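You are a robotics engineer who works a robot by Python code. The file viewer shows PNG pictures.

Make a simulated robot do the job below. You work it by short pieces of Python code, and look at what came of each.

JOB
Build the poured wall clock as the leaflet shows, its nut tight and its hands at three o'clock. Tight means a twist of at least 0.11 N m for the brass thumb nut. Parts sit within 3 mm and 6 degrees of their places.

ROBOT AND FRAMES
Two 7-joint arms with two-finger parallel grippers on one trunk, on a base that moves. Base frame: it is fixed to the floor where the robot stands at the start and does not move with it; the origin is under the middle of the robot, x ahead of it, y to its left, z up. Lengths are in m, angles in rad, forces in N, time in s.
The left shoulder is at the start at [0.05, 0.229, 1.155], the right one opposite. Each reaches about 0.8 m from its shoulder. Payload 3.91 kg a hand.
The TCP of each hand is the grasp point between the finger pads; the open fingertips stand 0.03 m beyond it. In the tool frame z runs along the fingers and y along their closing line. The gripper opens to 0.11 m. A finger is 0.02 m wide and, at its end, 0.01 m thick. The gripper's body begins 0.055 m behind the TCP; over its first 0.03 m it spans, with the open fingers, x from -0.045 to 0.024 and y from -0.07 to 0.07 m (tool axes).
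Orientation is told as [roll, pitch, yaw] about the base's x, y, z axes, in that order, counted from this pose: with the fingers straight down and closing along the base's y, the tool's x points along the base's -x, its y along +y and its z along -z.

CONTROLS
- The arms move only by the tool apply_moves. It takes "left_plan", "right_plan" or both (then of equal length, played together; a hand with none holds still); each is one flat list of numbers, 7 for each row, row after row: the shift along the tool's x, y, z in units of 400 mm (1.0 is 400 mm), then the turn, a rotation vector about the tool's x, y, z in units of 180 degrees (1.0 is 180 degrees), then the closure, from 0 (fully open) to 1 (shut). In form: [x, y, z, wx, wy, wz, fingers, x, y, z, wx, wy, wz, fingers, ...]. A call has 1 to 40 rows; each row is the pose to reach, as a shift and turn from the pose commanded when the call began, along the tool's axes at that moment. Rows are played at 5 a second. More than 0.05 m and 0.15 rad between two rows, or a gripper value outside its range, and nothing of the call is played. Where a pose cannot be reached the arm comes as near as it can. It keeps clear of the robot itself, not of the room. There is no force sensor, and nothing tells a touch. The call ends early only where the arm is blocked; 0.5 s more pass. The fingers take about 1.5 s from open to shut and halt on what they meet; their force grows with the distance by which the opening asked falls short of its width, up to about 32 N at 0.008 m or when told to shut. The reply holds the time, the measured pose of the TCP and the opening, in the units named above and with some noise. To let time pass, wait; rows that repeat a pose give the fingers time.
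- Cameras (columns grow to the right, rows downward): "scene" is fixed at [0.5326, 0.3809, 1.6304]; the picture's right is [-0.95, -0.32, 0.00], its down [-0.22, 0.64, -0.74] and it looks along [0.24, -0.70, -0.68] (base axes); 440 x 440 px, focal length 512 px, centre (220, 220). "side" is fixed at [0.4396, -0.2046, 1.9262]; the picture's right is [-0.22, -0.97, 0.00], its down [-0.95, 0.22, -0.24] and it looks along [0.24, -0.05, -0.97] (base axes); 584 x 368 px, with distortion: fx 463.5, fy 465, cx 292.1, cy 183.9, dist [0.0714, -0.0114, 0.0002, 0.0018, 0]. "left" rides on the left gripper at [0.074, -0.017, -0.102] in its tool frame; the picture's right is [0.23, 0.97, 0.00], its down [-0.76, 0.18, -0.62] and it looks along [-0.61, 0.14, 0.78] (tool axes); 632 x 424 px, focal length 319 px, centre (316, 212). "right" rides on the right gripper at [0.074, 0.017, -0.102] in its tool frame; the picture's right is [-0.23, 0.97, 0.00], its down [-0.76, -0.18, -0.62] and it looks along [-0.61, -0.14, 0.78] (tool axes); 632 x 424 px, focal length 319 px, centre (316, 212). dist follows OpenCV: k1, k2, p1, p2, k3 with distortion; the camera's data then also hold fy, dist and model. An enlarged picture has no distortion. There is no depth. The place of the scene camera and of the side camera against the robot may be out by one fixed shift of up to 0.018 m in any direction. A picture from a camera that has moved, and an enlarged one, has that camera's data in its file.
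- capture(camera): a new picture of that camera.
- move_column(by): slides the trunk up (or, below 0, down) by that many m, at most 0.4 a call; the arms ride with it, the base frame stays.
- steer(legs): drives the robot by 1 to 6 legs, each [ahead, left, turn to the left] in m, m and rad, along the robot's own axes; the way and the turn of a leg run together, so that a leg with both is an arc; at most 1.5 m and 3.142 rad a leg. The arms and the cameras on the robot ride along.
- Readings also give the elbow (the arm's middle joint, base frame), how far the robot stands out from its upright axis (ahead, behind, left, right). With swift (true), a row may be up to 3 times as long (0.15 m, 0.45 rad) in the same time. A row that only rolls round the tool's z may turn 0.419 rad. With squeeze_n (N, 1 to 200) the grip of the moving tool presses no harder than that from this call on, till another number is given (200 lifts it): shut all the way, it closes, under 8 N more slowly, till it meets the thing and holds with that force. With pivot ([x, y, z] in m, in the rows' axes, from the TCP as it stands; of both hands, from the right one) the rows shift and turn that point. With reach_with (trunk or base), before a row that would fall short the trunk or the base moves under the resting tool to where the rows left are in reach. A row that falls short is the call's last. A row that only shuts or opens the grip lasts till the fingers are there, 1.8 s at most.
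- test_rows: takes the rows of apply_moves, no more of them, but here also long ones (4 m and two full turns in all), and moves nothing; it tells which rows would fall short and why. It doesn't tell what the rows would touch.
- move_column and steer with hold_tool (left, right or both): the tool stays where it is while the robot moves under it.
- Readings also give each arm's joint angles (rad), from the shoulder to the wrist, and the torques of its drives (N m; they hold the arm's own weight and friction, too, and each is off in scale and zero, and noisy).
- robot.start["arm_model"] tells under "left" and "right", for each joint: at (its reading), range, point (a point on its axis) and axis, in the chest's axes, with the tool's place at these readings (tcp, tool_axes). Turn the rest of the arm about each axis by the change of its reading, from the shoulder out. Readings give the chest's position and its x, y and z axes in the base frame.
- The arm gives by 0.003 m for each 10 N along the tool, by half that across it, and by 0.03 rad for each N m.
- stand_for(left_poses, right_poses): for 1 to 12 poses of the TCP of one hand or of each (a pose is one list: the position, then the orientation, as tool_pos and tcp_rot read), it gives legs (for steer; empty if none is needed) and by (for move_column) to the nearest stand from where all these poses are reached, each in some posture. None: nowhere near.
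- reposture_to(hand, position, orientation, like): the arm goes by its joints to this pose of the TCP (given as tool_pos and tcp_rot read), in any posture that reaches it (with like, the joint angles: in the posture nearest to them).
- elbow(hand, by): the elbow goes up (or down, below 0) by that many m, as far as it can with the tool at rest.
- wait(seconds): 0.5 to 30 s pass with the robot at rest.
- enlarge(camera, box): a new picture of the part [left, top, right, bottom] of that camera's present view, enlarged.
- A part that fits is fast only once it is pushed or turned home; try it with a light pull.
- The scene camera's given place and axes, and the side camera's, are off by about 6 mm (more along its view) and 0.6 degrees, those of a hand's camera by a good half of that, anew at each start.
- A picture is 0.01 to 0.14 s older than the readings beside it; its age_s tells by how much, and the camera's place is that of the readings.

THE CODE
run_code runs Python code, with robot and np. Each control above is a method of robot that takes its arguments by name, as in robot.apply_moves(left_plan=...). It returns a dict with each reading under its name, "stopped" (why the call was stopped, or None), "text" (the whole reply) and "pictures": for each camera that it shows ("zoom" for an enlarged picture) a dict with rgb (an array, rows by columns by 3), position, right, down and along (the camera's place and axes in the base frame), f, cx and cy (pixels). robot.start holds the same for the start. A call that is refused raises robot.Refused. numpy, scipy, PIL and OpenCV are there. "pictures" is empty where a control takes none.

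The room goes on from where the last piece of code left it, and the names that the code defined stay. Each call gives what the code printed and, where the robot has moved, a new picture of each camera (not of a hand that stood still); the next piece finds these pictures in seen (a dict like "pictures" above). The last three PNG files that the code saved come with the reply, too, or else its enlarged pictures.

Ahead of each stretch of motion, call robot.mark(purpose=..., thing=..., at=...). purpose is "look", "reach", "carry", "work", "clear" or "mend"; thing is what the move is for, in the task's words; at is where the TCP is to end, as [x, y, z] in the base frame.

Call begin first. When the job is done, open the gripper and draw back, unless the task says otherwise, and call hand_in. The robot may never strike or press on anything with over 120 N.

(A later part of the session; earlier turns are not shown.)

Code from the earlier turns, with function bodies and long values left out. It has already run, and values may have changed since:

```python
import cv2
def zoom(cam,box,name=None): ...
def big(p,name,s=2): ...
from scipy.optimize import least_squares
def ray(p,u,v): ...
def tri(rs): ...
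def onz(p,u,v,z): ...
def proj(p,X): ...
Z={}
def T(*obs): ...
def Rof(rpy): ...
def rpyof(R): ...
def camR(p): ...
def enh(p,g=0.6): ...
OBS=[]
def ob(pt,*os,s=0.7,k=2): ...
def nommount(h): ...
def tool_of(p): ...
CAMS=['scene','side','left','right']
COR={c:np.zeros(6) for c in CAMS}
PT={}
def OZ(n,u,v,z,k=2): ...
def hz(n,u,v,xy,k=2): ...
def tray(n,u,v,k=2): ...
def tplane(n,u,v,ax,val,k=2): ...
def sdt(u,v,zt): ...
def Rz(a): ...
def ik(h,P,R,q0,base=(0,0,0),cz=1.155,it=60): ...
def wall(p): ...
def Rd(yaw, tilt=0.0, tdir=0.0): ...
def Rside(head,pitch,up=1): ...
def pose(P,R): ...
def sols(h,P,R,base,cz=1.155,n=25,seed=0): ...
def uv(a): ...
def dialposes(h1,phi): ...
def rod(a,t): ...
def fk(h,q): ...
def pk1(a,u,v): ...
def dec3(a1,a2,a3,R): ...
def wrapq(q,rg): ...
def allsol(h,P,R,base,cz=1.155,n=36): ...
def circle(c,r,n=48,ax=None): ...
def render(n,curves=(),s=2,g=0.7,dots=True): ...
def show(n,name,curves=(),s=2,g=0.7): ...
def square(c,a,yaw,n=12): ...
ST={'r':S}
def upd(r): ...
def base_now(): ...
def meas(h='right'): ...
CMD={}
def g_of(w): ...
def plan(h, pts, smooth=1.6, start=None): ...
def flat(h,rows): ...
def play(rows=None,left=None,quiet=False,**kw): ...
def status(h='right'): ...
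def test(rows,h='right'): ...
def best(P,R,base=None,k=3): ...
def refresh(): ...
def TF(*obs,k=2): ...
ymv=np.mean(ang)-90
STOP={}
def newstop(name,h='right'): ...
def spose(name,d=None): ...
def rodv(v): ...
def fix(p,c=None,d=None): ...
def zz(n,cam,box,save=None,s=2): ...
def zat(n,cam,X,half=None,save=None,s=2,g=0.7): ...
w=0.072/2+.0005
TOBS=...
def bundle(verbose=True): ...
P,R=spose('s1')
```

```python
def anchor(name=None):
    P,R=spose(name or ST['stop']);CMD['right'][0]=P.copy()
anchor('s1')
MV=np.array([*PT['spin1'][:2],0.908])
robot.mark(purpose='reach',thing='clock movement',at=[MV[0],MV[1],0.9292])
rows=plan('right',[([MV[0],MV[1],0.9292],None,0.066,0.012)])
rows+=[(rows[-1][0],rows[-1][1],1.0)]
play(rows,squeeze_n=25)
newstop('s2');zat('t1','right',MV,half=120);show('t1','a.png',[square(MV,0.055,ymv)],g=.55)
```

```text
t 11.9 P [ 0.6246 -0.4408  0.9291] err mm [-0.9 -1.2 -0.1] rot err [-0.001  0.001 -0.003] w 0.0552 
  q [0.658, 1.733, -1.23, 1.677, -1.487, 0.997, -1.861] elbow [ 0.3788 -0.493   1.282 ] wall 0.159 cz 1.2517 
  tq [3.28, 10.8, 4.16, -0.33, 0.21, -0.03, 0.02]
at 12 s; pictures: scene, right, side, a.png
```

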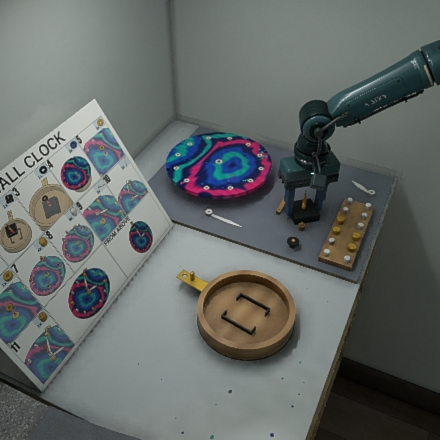

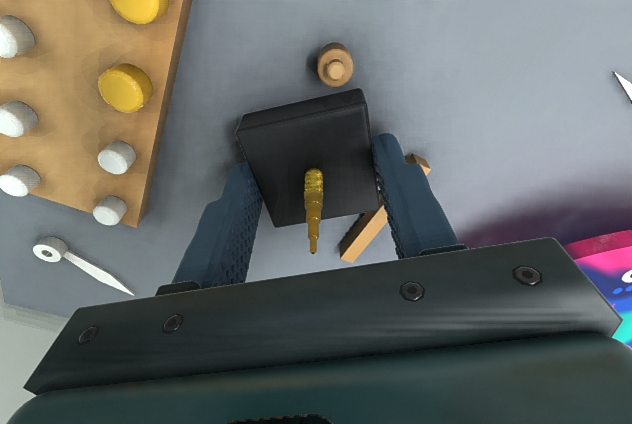

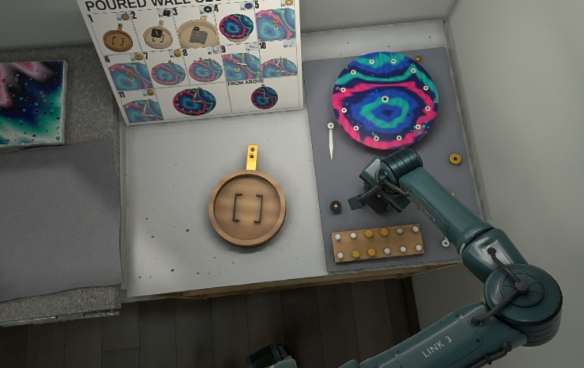

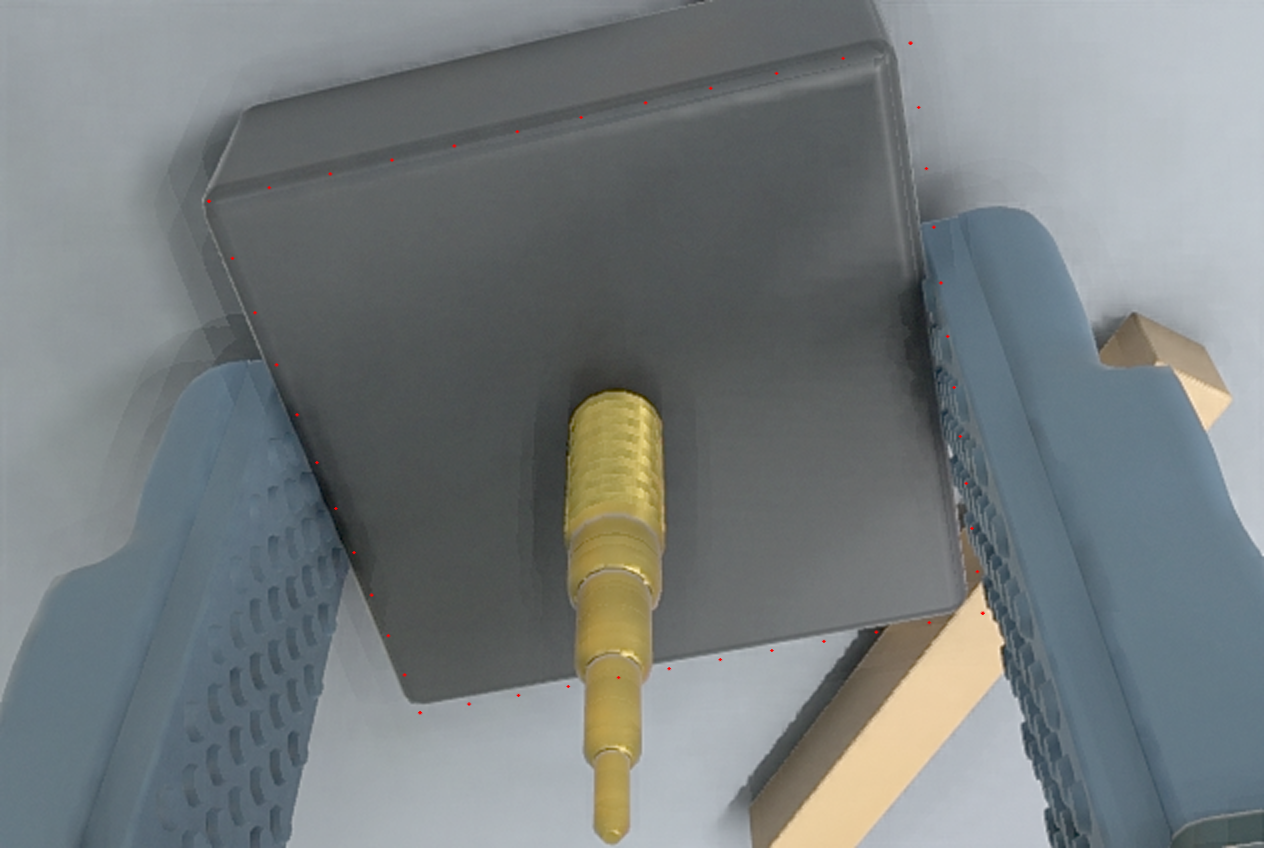

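```python
CR=np.mean([PT['cr_'+k] for k in 'abcd'],0);print(CR)
Rc=Rd(-15.8)
robot.mark(purpose='carry',thing='clock movement',at=[CR[0],CR[1],0.931])
rows=plan('right',[([MV[0],MV[1],0.995],None,None,0.03),([CR[0],CR[1],0.995],Rc,None,0.045),([CR[0],CR[1],0.955],None,None,0.02)])
play(rows)
newstop('s3');zz('r3','right',[170,20,500,270],'a.png');zat('sc3','scene',CR+[0,0,.025],half=45,save='b.png',g=.5);zat('sd3','side',CR,save='c.png',g=.5)
```

```text
[ 0.6625 -0.1489  0.8977]
t 15.0 P [ 0.6616 -0.1492  0.9557] err mm [-0.9 -0.3  0.7] rot err [ 0.001 -0.007 -0.003] w 0.0547 
  q [0.874, 1.072, -1.063, 1.868, -1.909, 1.545, -1.801] elbow [ 0.4964 -0.4003  1.1594] wall 0.265 cz 1.2559 
  tq [9.02, 5.69, 4.89, 2.34, 0.18, -0.06, 0.06]
at 15 s; pictures: scene, right, side, a.png, b.png, c.png
```

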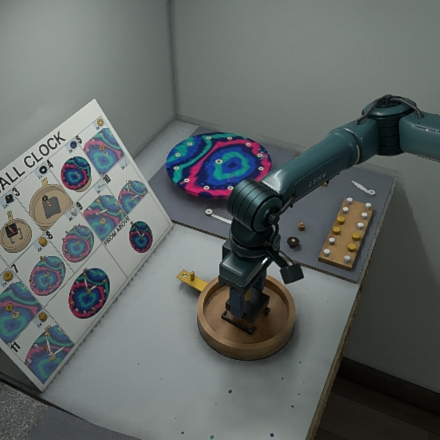

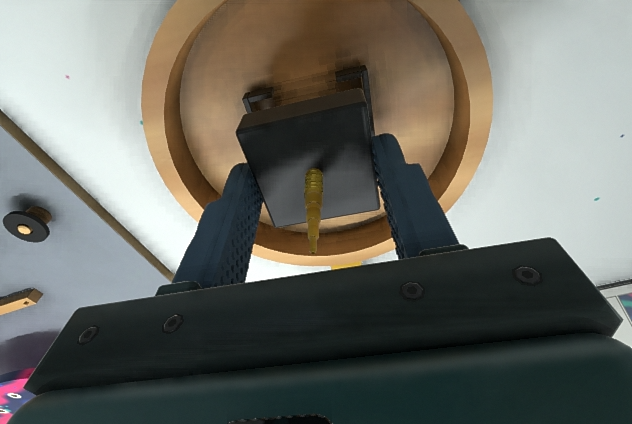

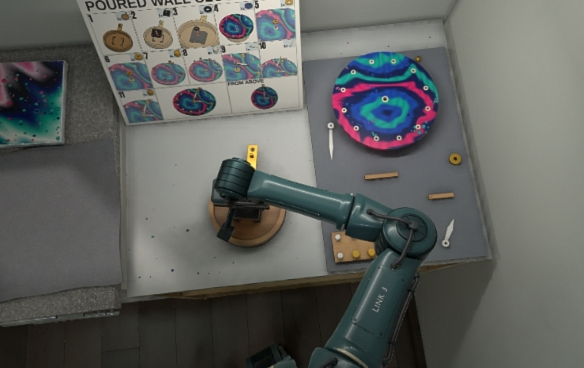

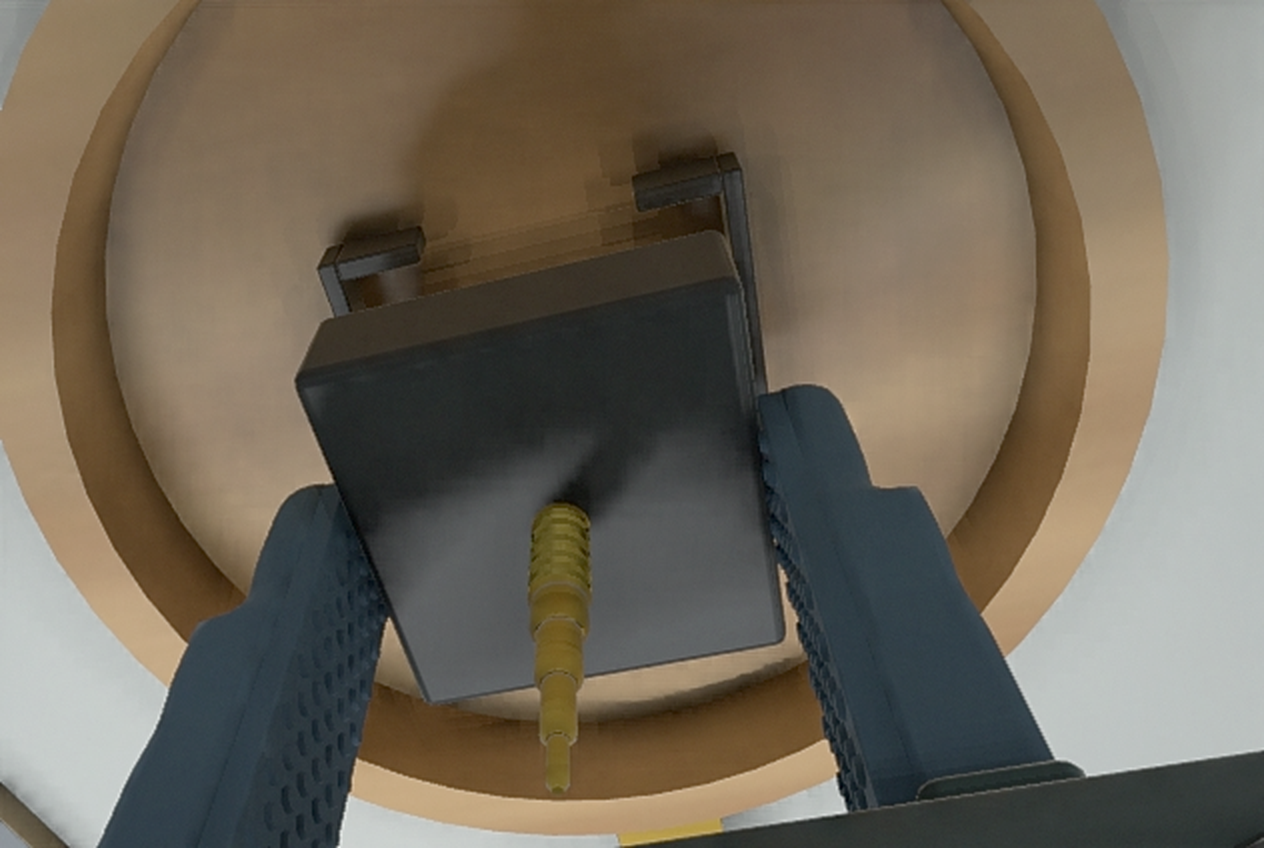

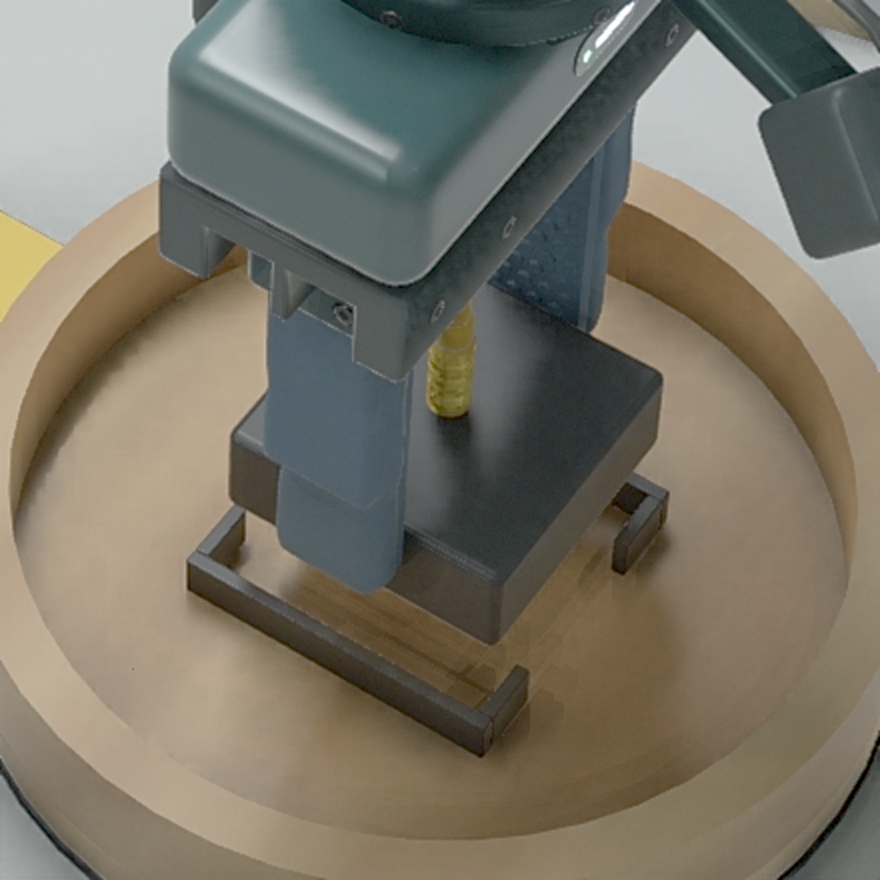

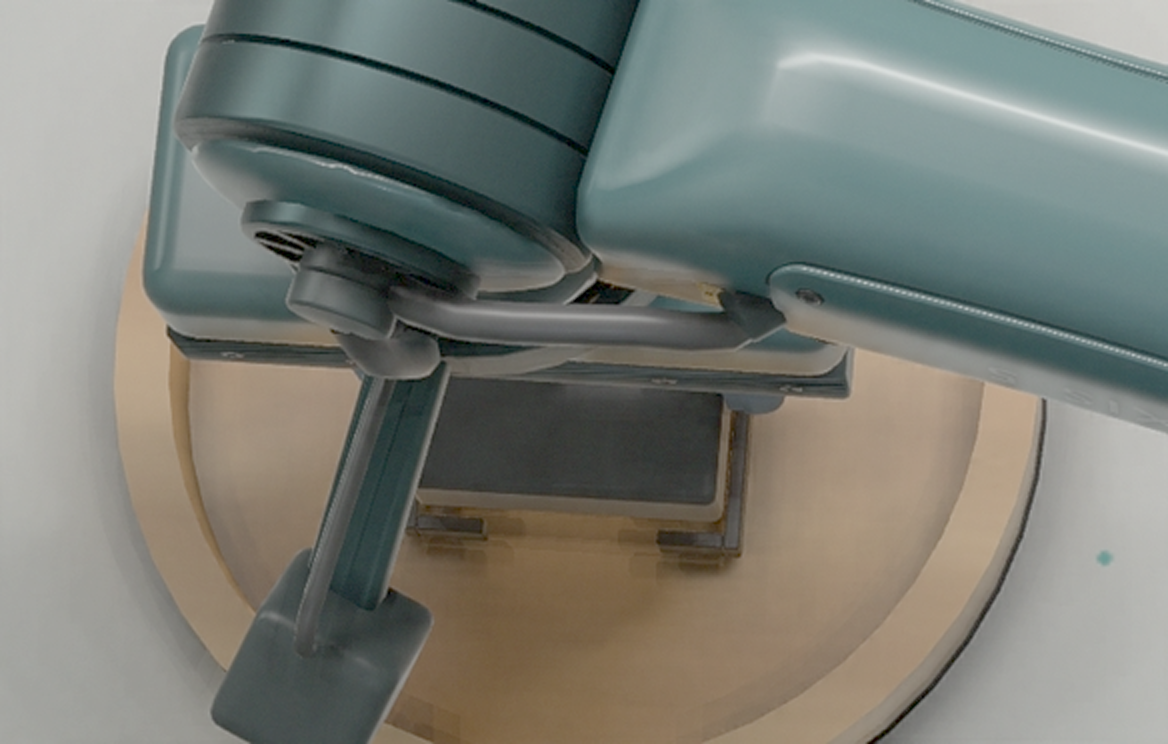

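```python
zz('r3f','right',[0,0,632,424])
print([(n,np.round(proj(fix(Z['r3f']),PT[n]),1)) for n in ('tab_14','rubpost','tab_11','dial0_9')])
def sqc(p,a,sx,sy,dz=0): return np.array(p[:3])+Rz(p[3])@np.array([sx*a/2,sy*a/2,dz])
co=[('sc3',1,1,187,556),('sc3',-1,1,484,723),('sc3',-1,-1,669,493),('sd3',-1,-1,738,549),('r3',-1,-1,317,267),('r3',-1,1,741,166),('sd_case',1,1,490,361),('sd_case',1,-1,663,372)]
def res(x):
    d=x[5:11];out=[]
    for n,sx,sy,u,v in co: out.append(proj(fix(Z[n],None,d),sqc(x,x[4],sx,sy))-[u/2,v/2])
    out.append(d/np.array([.0006]*3+[.001]*3))
    return np.concatenate(out)
r=least_squares(res,np.r_[CR,np.radians(-15.8),.0625,np.zeros(6)],x_scale=.001);print(r.x,np.degrees(r.x[3]),np.round(r.fun,1))
STOP['s3']['d']=r.x[5:11];CRp=r.x[:4].copy();P,R=spose('s3');print(P,rpyof(R))
def mvmodel(P,R,ox=0.,zt=0.0214,a=0.055):
    t=square([0,0,0],a,0);return [P+(t+[ox,0,zt])@R.T,P+(t+[ox,0,zt+0.0195])@R.T,P+np.array([[ox,0,z] for z in np.linspace(zt,zt-.049,5)])@R.T]
cv=mvmodel(P,R)+[square(CRp[:3],r.x[4]-.006,np.degrees(CRp[3]))]
show('r3','a.png',cv,g=.5);show('sc3','b.png',cv,g=.5);show('sd3','c.png',cv,g=.5)
```

```text
[('tab_14', array([62.6, 75.1])), ('rubpost', array([ 19.5, 229.7])), ('tab_11', array([621.5, 134. ])), ('dial0_9', array([115.3, 394. ]))]
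[ 0.6625 -0.1488  0.8988 -0.283   0.062  -0.001  -0.0008 -0.0001 -0.0001  0.0001 -0.0001] -16.213450565007456 [ 0.7  0.3 -0.7  1.5 -0.2 -1.7 -0.7 -0.6 -0.8 -0.8 -0.2  0.5  0.6 -0.2 -0.7 -0.  -1.7 -1.3 -0.1 -0.1  0.1 -0.1]
[ 0.6616 -0.1497  0.9553] [ 0.0028 -0.0058 -0.2778]
at 15 s; pictures: a.png, b.png, c.png
```

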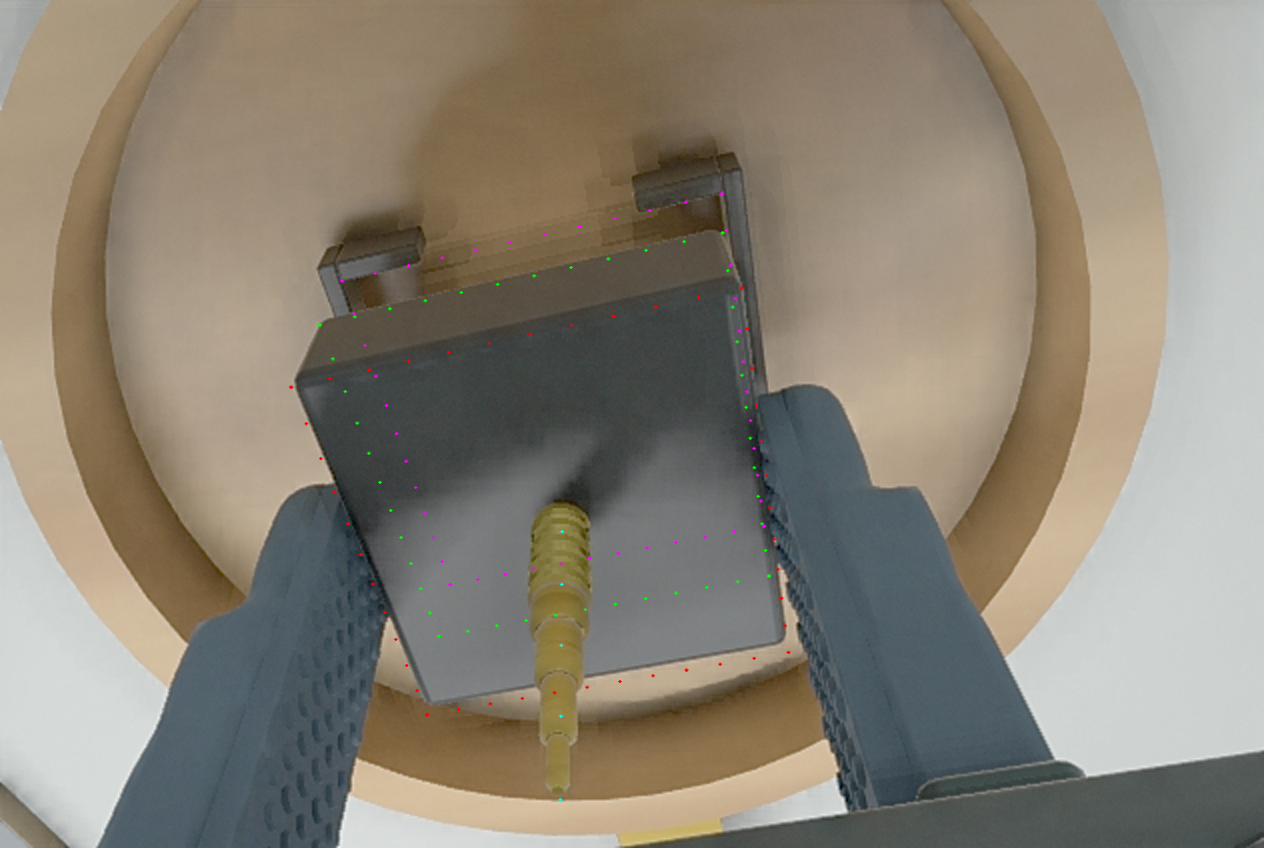

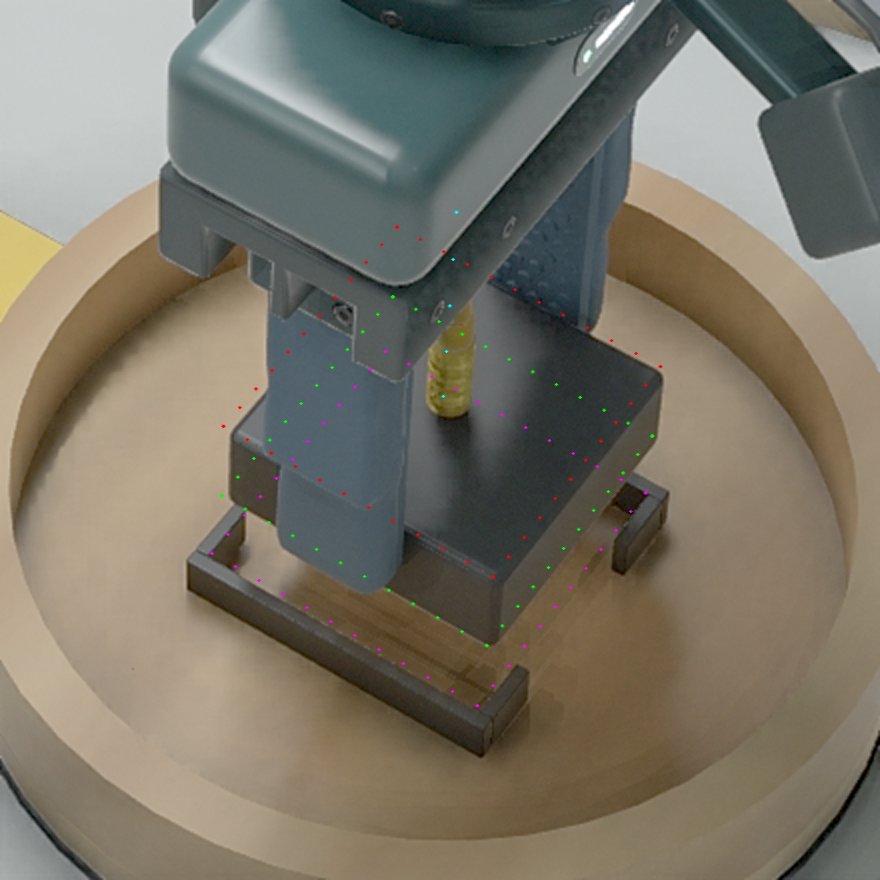

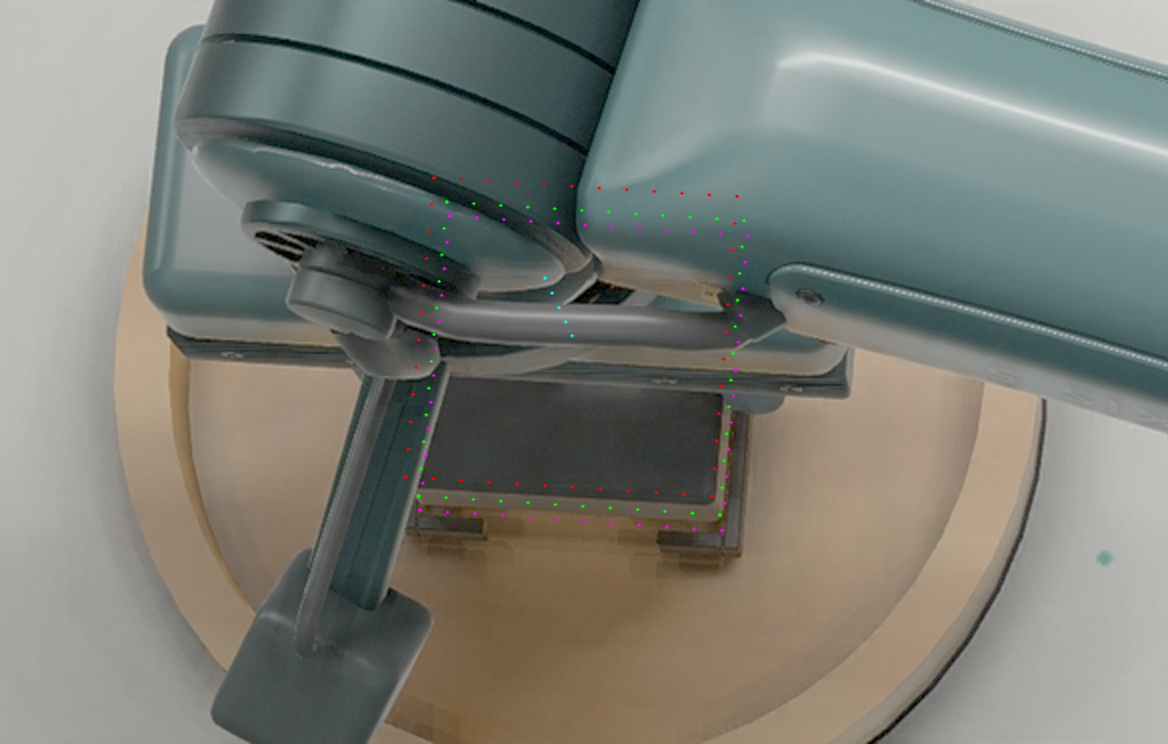

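```python
anchor('s3');P=CMD['right'][0]
T1=np.array([P[0]+.0016,P[1]+.0005,0.944]);Rc2=Rz(-0.002)@Rc
rows=plan('right',[(T1,Rc2,None,0.008),([T1[0],T1[1],0.9365],None,None,0.004)])
play(rows)
newstop('s4');print(spose('s4')[0]);zat('r4','right',CR+[-.02,0,0],half=110,save='a.png',g=.5);zat('sc4','scene',CR+[0,0,.01],save='b.png',g=.5)
```

```text
t 16.3 P [ 0.6635 -0.149   0.9372] err mm [0.3 0.2 0.7] rot err [-0.003  0.003 -0.003] w 0.0547 
  q [0.853, 1.051, -1.08, 1.827, -1.93, 1.515, -1.817] elbow [ 0.5001 -0.4001  1.1523] wall 0.266 cz 1.2559 
  tq [8.97, 5.09, 4.68, 2.43, -0.04, -0.1, 0.05]
[ 0.6646 -0.1489  0.9367]
at 16 s; pictures: scene, right, side, a.png, b.png
```

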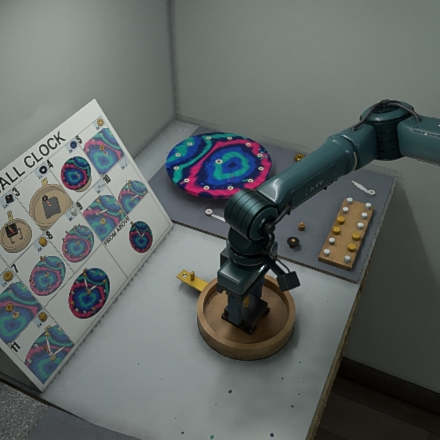

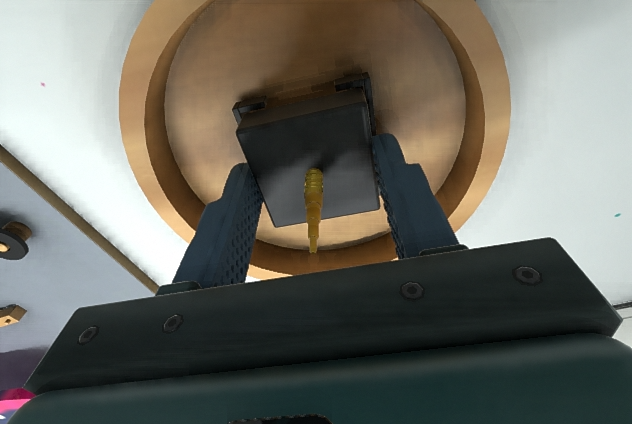

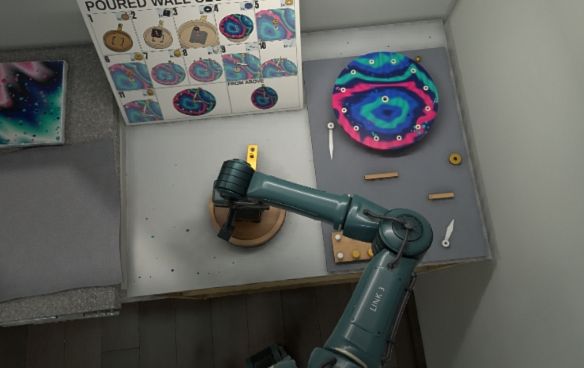

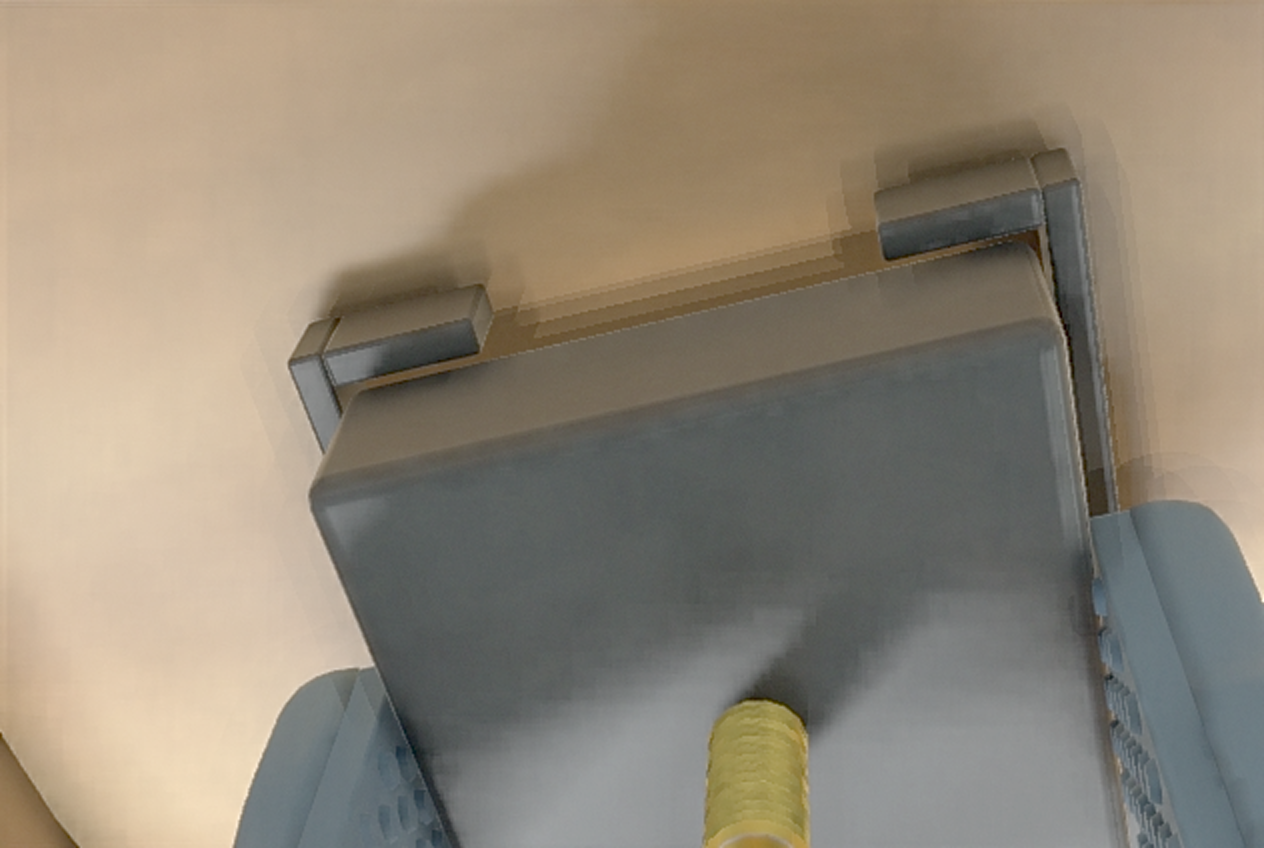

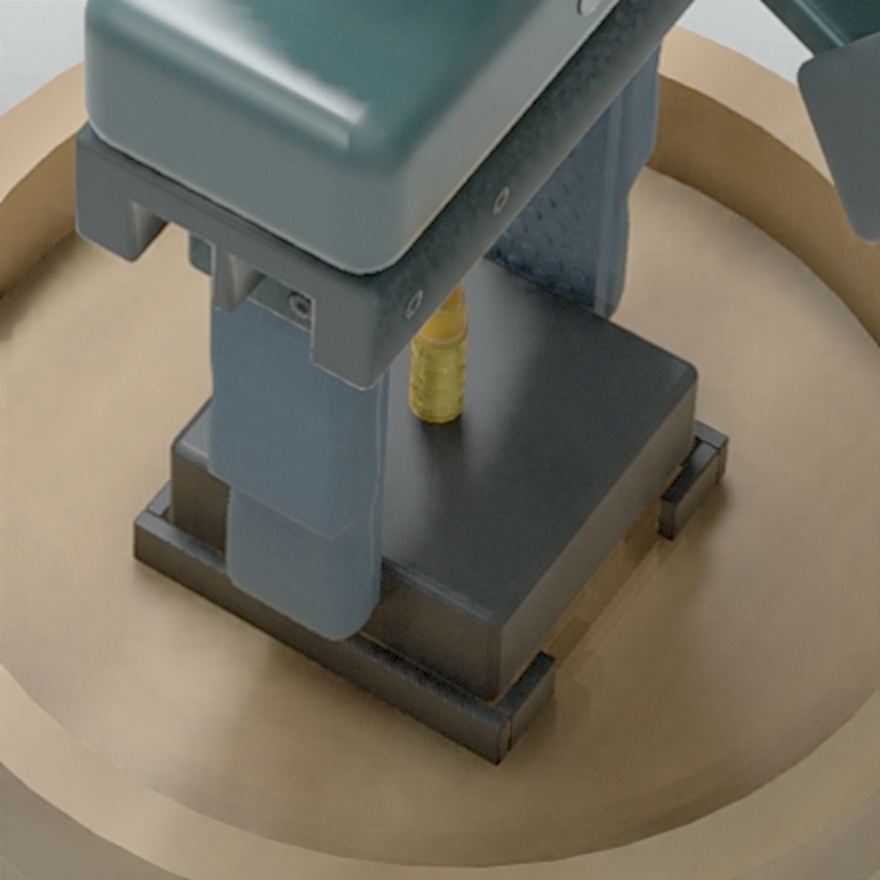

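```python
P=CMD['right'][0]
robot.mark(purpose='work',thing='clock movement',at=[P[0],P[1],0.930])
play(plan('right',[([P[0]-.0005,P[1],0.9275],None,None,0.004)]))
newstop('s5');print(spose('s5')[0]);zat('r4','right',CR+[-.02,0,0],half=110,save='a.png',g=.5);zat('sc4','scene',CR+[0,0,.01],save='b.png',g=.5)
```

```text
t 17.3 P [ 0.6634 -0.1476  0.9323] err mm [0.7 1.6 4.8] rot err [-0.004 -0.001 -0.   ] w 0.0547 
  q [0.845, 1.045, -1.086, 1.822, -1.944, 1.503, -1.815] elbow [ 0.4983 -0.3963  1.1517] wall 0.269 cz 1.2576 
  tq [5.42, 4.46, 2.16, 2.06, 0.33, -0.45, 0.1]
[ 0.6639 -0.1476  0.9316]
at 17 s; pictures: scene, right, side, a.png, b.png
```

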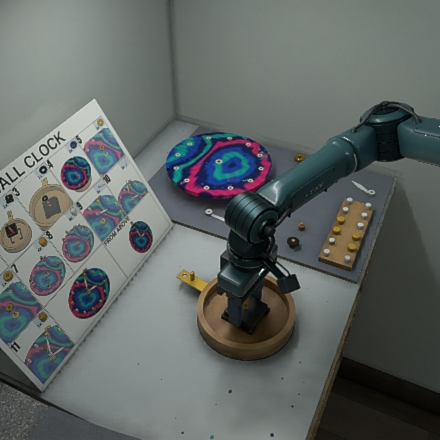

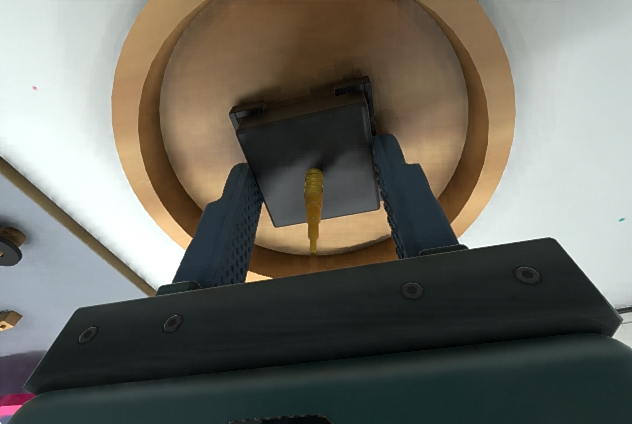

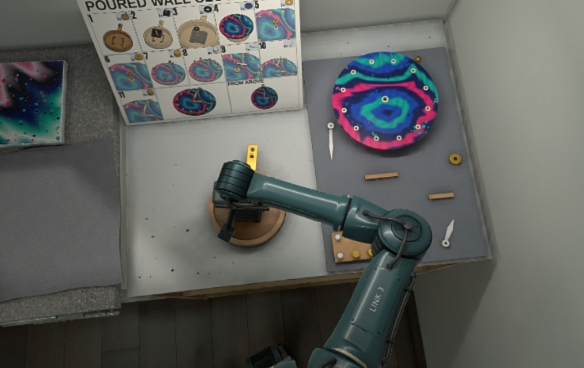

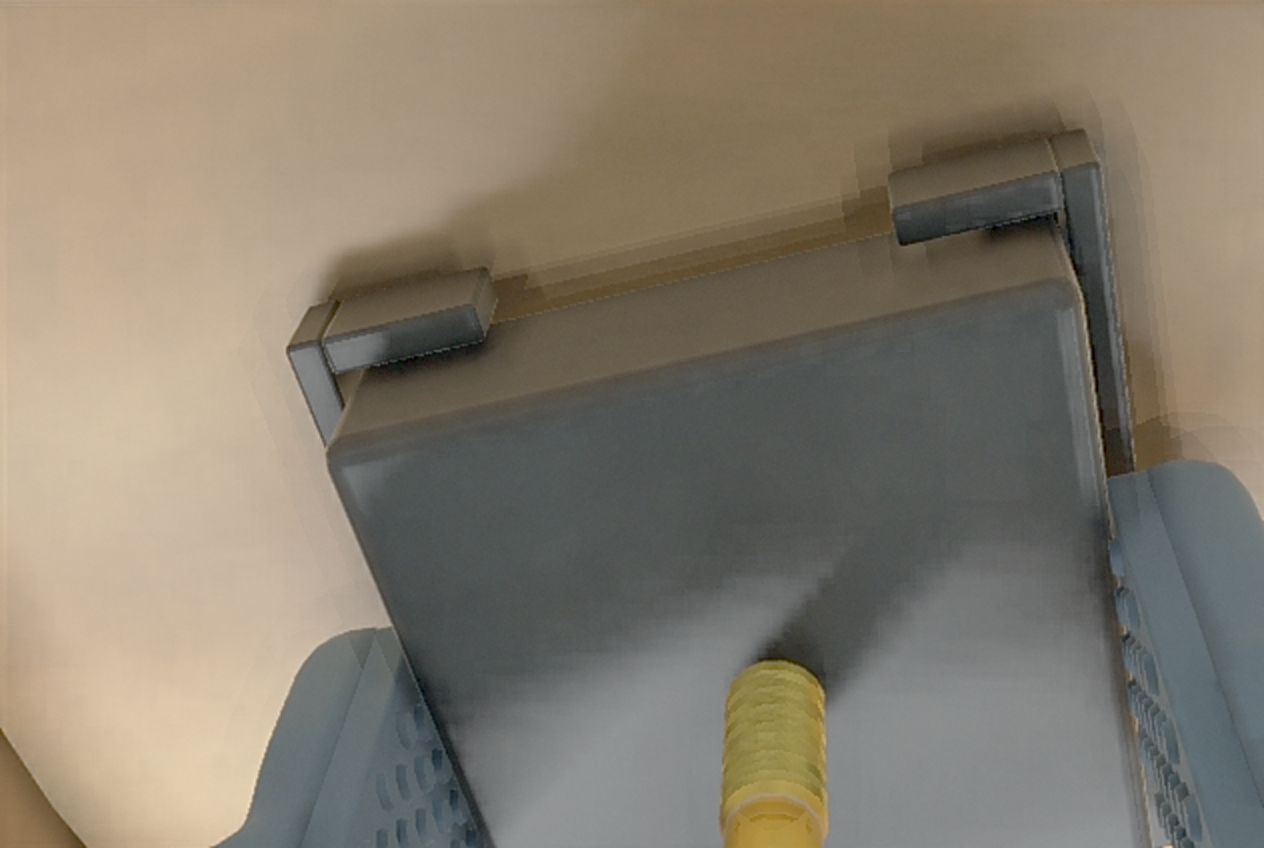

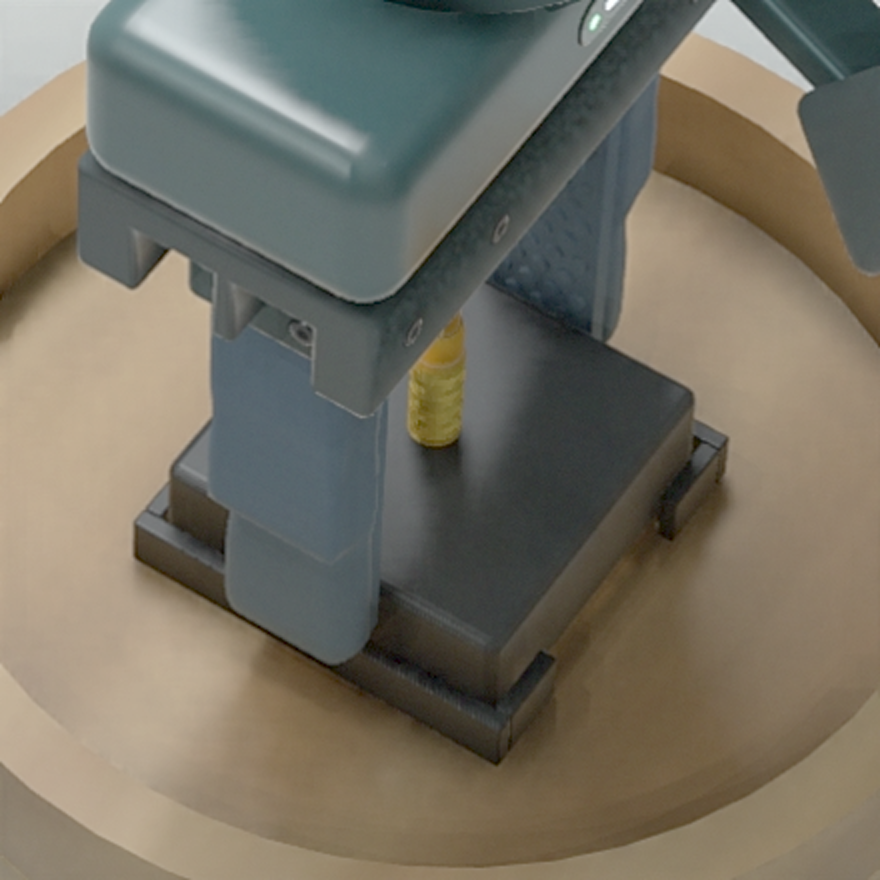

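```python
P=CMD['right'][0]
play(plan('right',[([P[0],P[1],0.924],None,None,0.004)]))
newstop('s6');print(spose('s6')[0]);zat('sc5','scene',CR+[0,0,.01],save='b.png',g=.5)
def shift(n1,n2,box):
    a=cv2.cvtColor(Z[n1]['rgb'],cv2.COLOR_RGB2GRAY).astype(np.float32);b=cv2.cvtColor(Z[n2]['rgb'],cv2.COLOR_RGB2GRAY).astype(np.float32)
    l,t,r_,bt=[x//2 for x in box];m=cv2.matchTemplate(b[t-12:bt+12,l-12:r_+12],a[t:bt,l:r_],cv2.TM_CCOEFF_NORMED);j,i=np.unravel_index(m.argmax(),m.shape)
    def sp(a,b,c): return 0.5*(a-c)/(a-2*b+c)
    return np.array([i-12+sp(*m[j,i-1:i+2]),j-12+sp(*m[j-1:j+2,i])]),m.max()
print('movement',shift('sc4','sc5',(660,370,710,420)),'finger',shift('sc4','sc5',(290,360,400,430)),'bracket',shift('sc4','sc5',(460,715,540,780)))
```

```text
t 18.3 P [ 0.6648 -0.1487  0.9316] err mm [2.1 0.5 7.6] rot err [ 0.002 -0.002 -0.   ] w 0.0547 
  q [0.843, 1.045, -1.086, 1.819, -1.943, 1.497, -1.819] elbow [ 0.4978 -0.3976  1.1501] wall 0.268 cz 1.2561 
  tq [5.17, 4.3, 1.73, 1.29, -0.09, -0.76, 0.1]
[ 0.6645 -0.1489  0.9311]
movement (array([0.5792, 2.2789]), np.float32(0.98310626)) finger (array([1.4345, 1.8325]), np.float32(0.9263179)) bracket (array([-0.0353,  0.0879]), np.float32(0.99253815))
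at 18 s; pictures: scene, side, b.png
```

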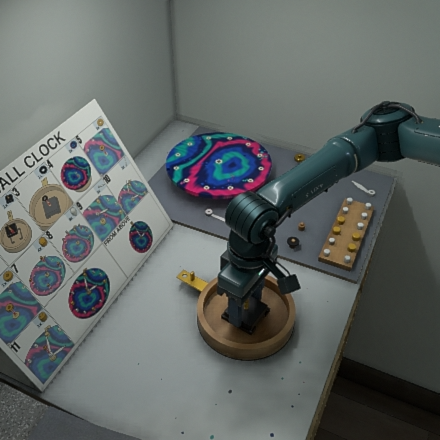

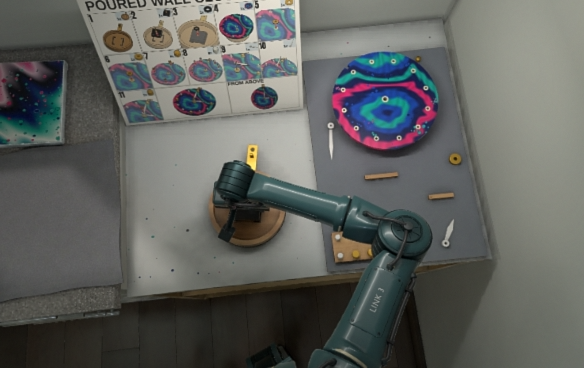

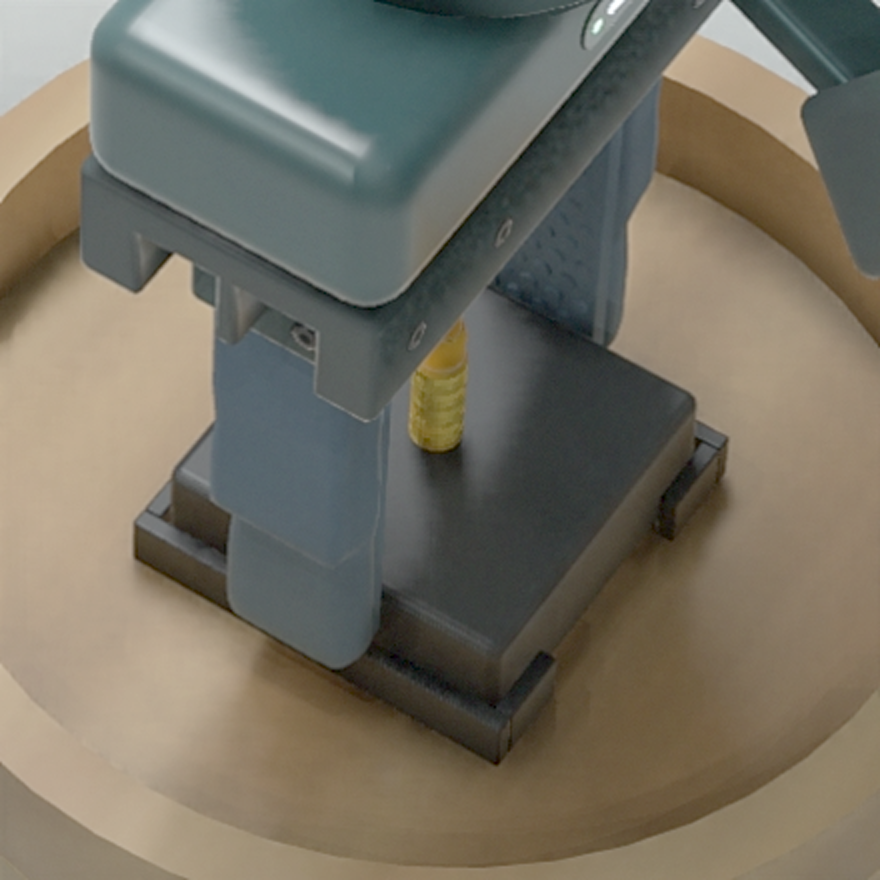

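```python
P=CMD['right'][0]
play(plan('right',[([P[0]+.0005,P[1],0.9332],None,None,0.005)]))
newstop('s7');print(spose('s7')[0]);zat('sc6','scene',CR+[0,0,.01],save='b.png',g=.5)
print('movement',shift('sc5','sc6',(660,375,710,425)),'finger',shift('sc5','sc6',(290,360,400,430)),'bracket',shift('sc5','sc6',(460,715,540,780)),shift('sc5','sc6',(120,500,165,570)))
```

```text
t 19.5 P [ 0.6636 -0.1485  0.9328] err mm [ 0.4  0.7 -0.4] rot err [-0.002  0.006  0.001] w 0.0547 
  q [0.848, 1.049, -1.084, 1.824, -1.937, 1.506, -1.817] elbow [ 0.4986 -0.3987  1.1507] wall 0.267 cz 1.2563 
  tq [11.17, 5.08, 5.97, 2.5, 0.19, 0.04, 0.04]
[ 0.6639 -0.1486  0.9329]
movement (array([ 0.7145, -4.5697]), np.float32(0.99147445)) finger (array([-0.5509, -4.2912]), np.float32(0.88974464)) bracket (array([ 1.2028, -3.9137]), np.float32(0.9792729)) (array([ 0.8502, -3.3874]), np.float32(0.99302334))
at 19 s; pictures: scene, side, b.png
```

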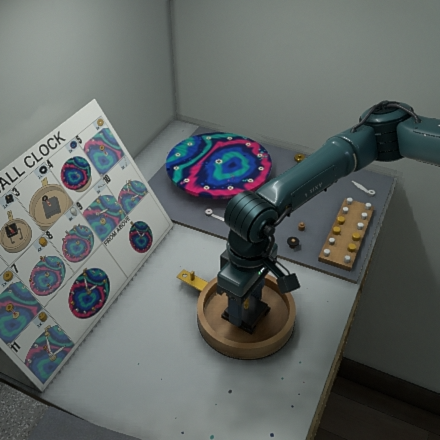

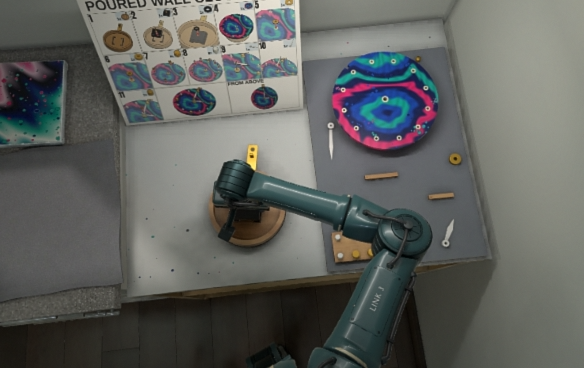

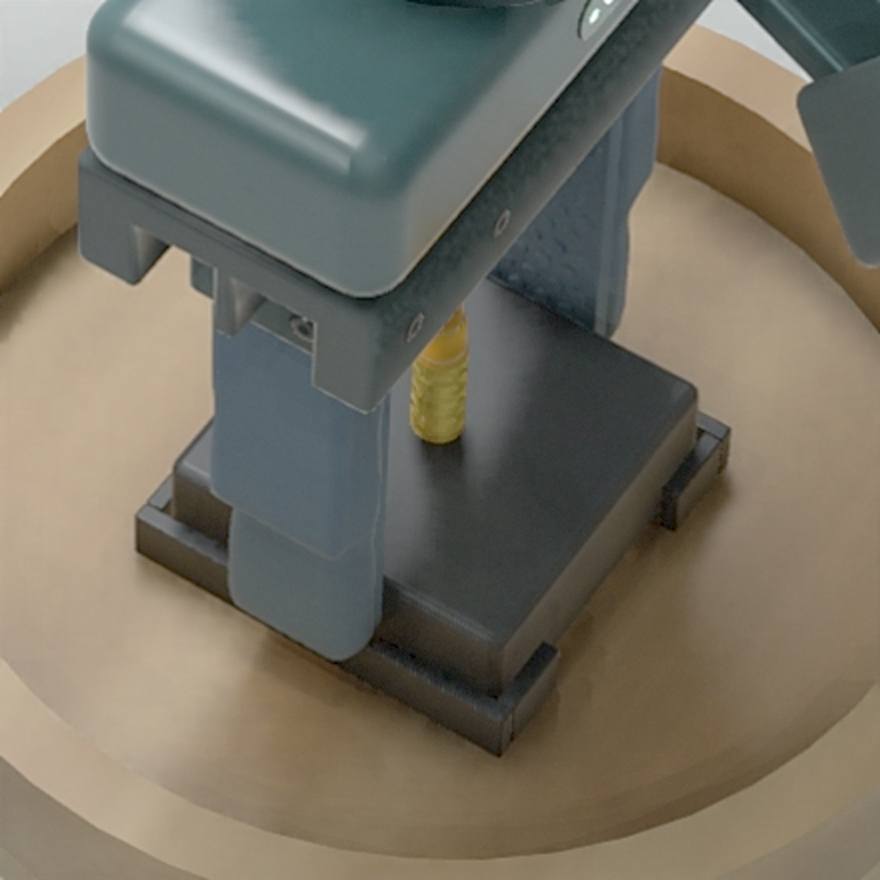

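```python
P=CMD['right'][0].copy();Rn=Rz(np.radians(22))@CMD['right'][1];N=np.array([P[0]-.015,P[1]+.0015,0.9355])
robot.mark(purpose='carry',thing='clock case with movement',at=[N[0],N[1],0.931])
rows=plan('right',[(P+[0,0,.0023],None,None,0.004),(N,Rn,None,0.01,0.1),([N[0],N[1],0.9300],None,None,0.004)])
play(rows,quiet=True)
robot.mark(purpose='clear',thing='clock movement',at=[N[0],N[1],1.0])
rows=[(rows[-1][0],rows[-1][1],g_of(0.068))];play(rows,quiet=True)
RW=PT['rubpost'].copy();Rw=Rd(-50)
robot.mark(purpose='reach',thing='rubber washer',at=[RW[0],RW[1],0.93])
rows=plan('right',[([N[0],N[1],1.012],None,None,0.03),([RW[0],RW[1],1.0],Rw,0.04,0.045),([RW[0],RW[1],0.948],None,None,0.025)])
play(rows)
newstop('s8');zat('r8','right',RW,half=70,save='a.png',g=.5);zat('sc8','scene',RW,save='b.png',g=.5)
```

```text
t 25.1 P [ 0.6231 -0.3405  0.9478] err mm [-0.1  0.9 -0.2] rot err [0.002 0.001 0.001] w 0.0405 
  q [0.682, 1.642, -1.119, 1.904, -1.663, 1.14, -1.627] elbow [ 0.3952 -0.4894  1.2667] wall 0.165 cz 1.2564 
  tq [4.51, 9.06, 4.66, 0.62, 0.12, 0.02, 0.08]
at 25 s; pictures: scene, right, side, a.png, b.png
```

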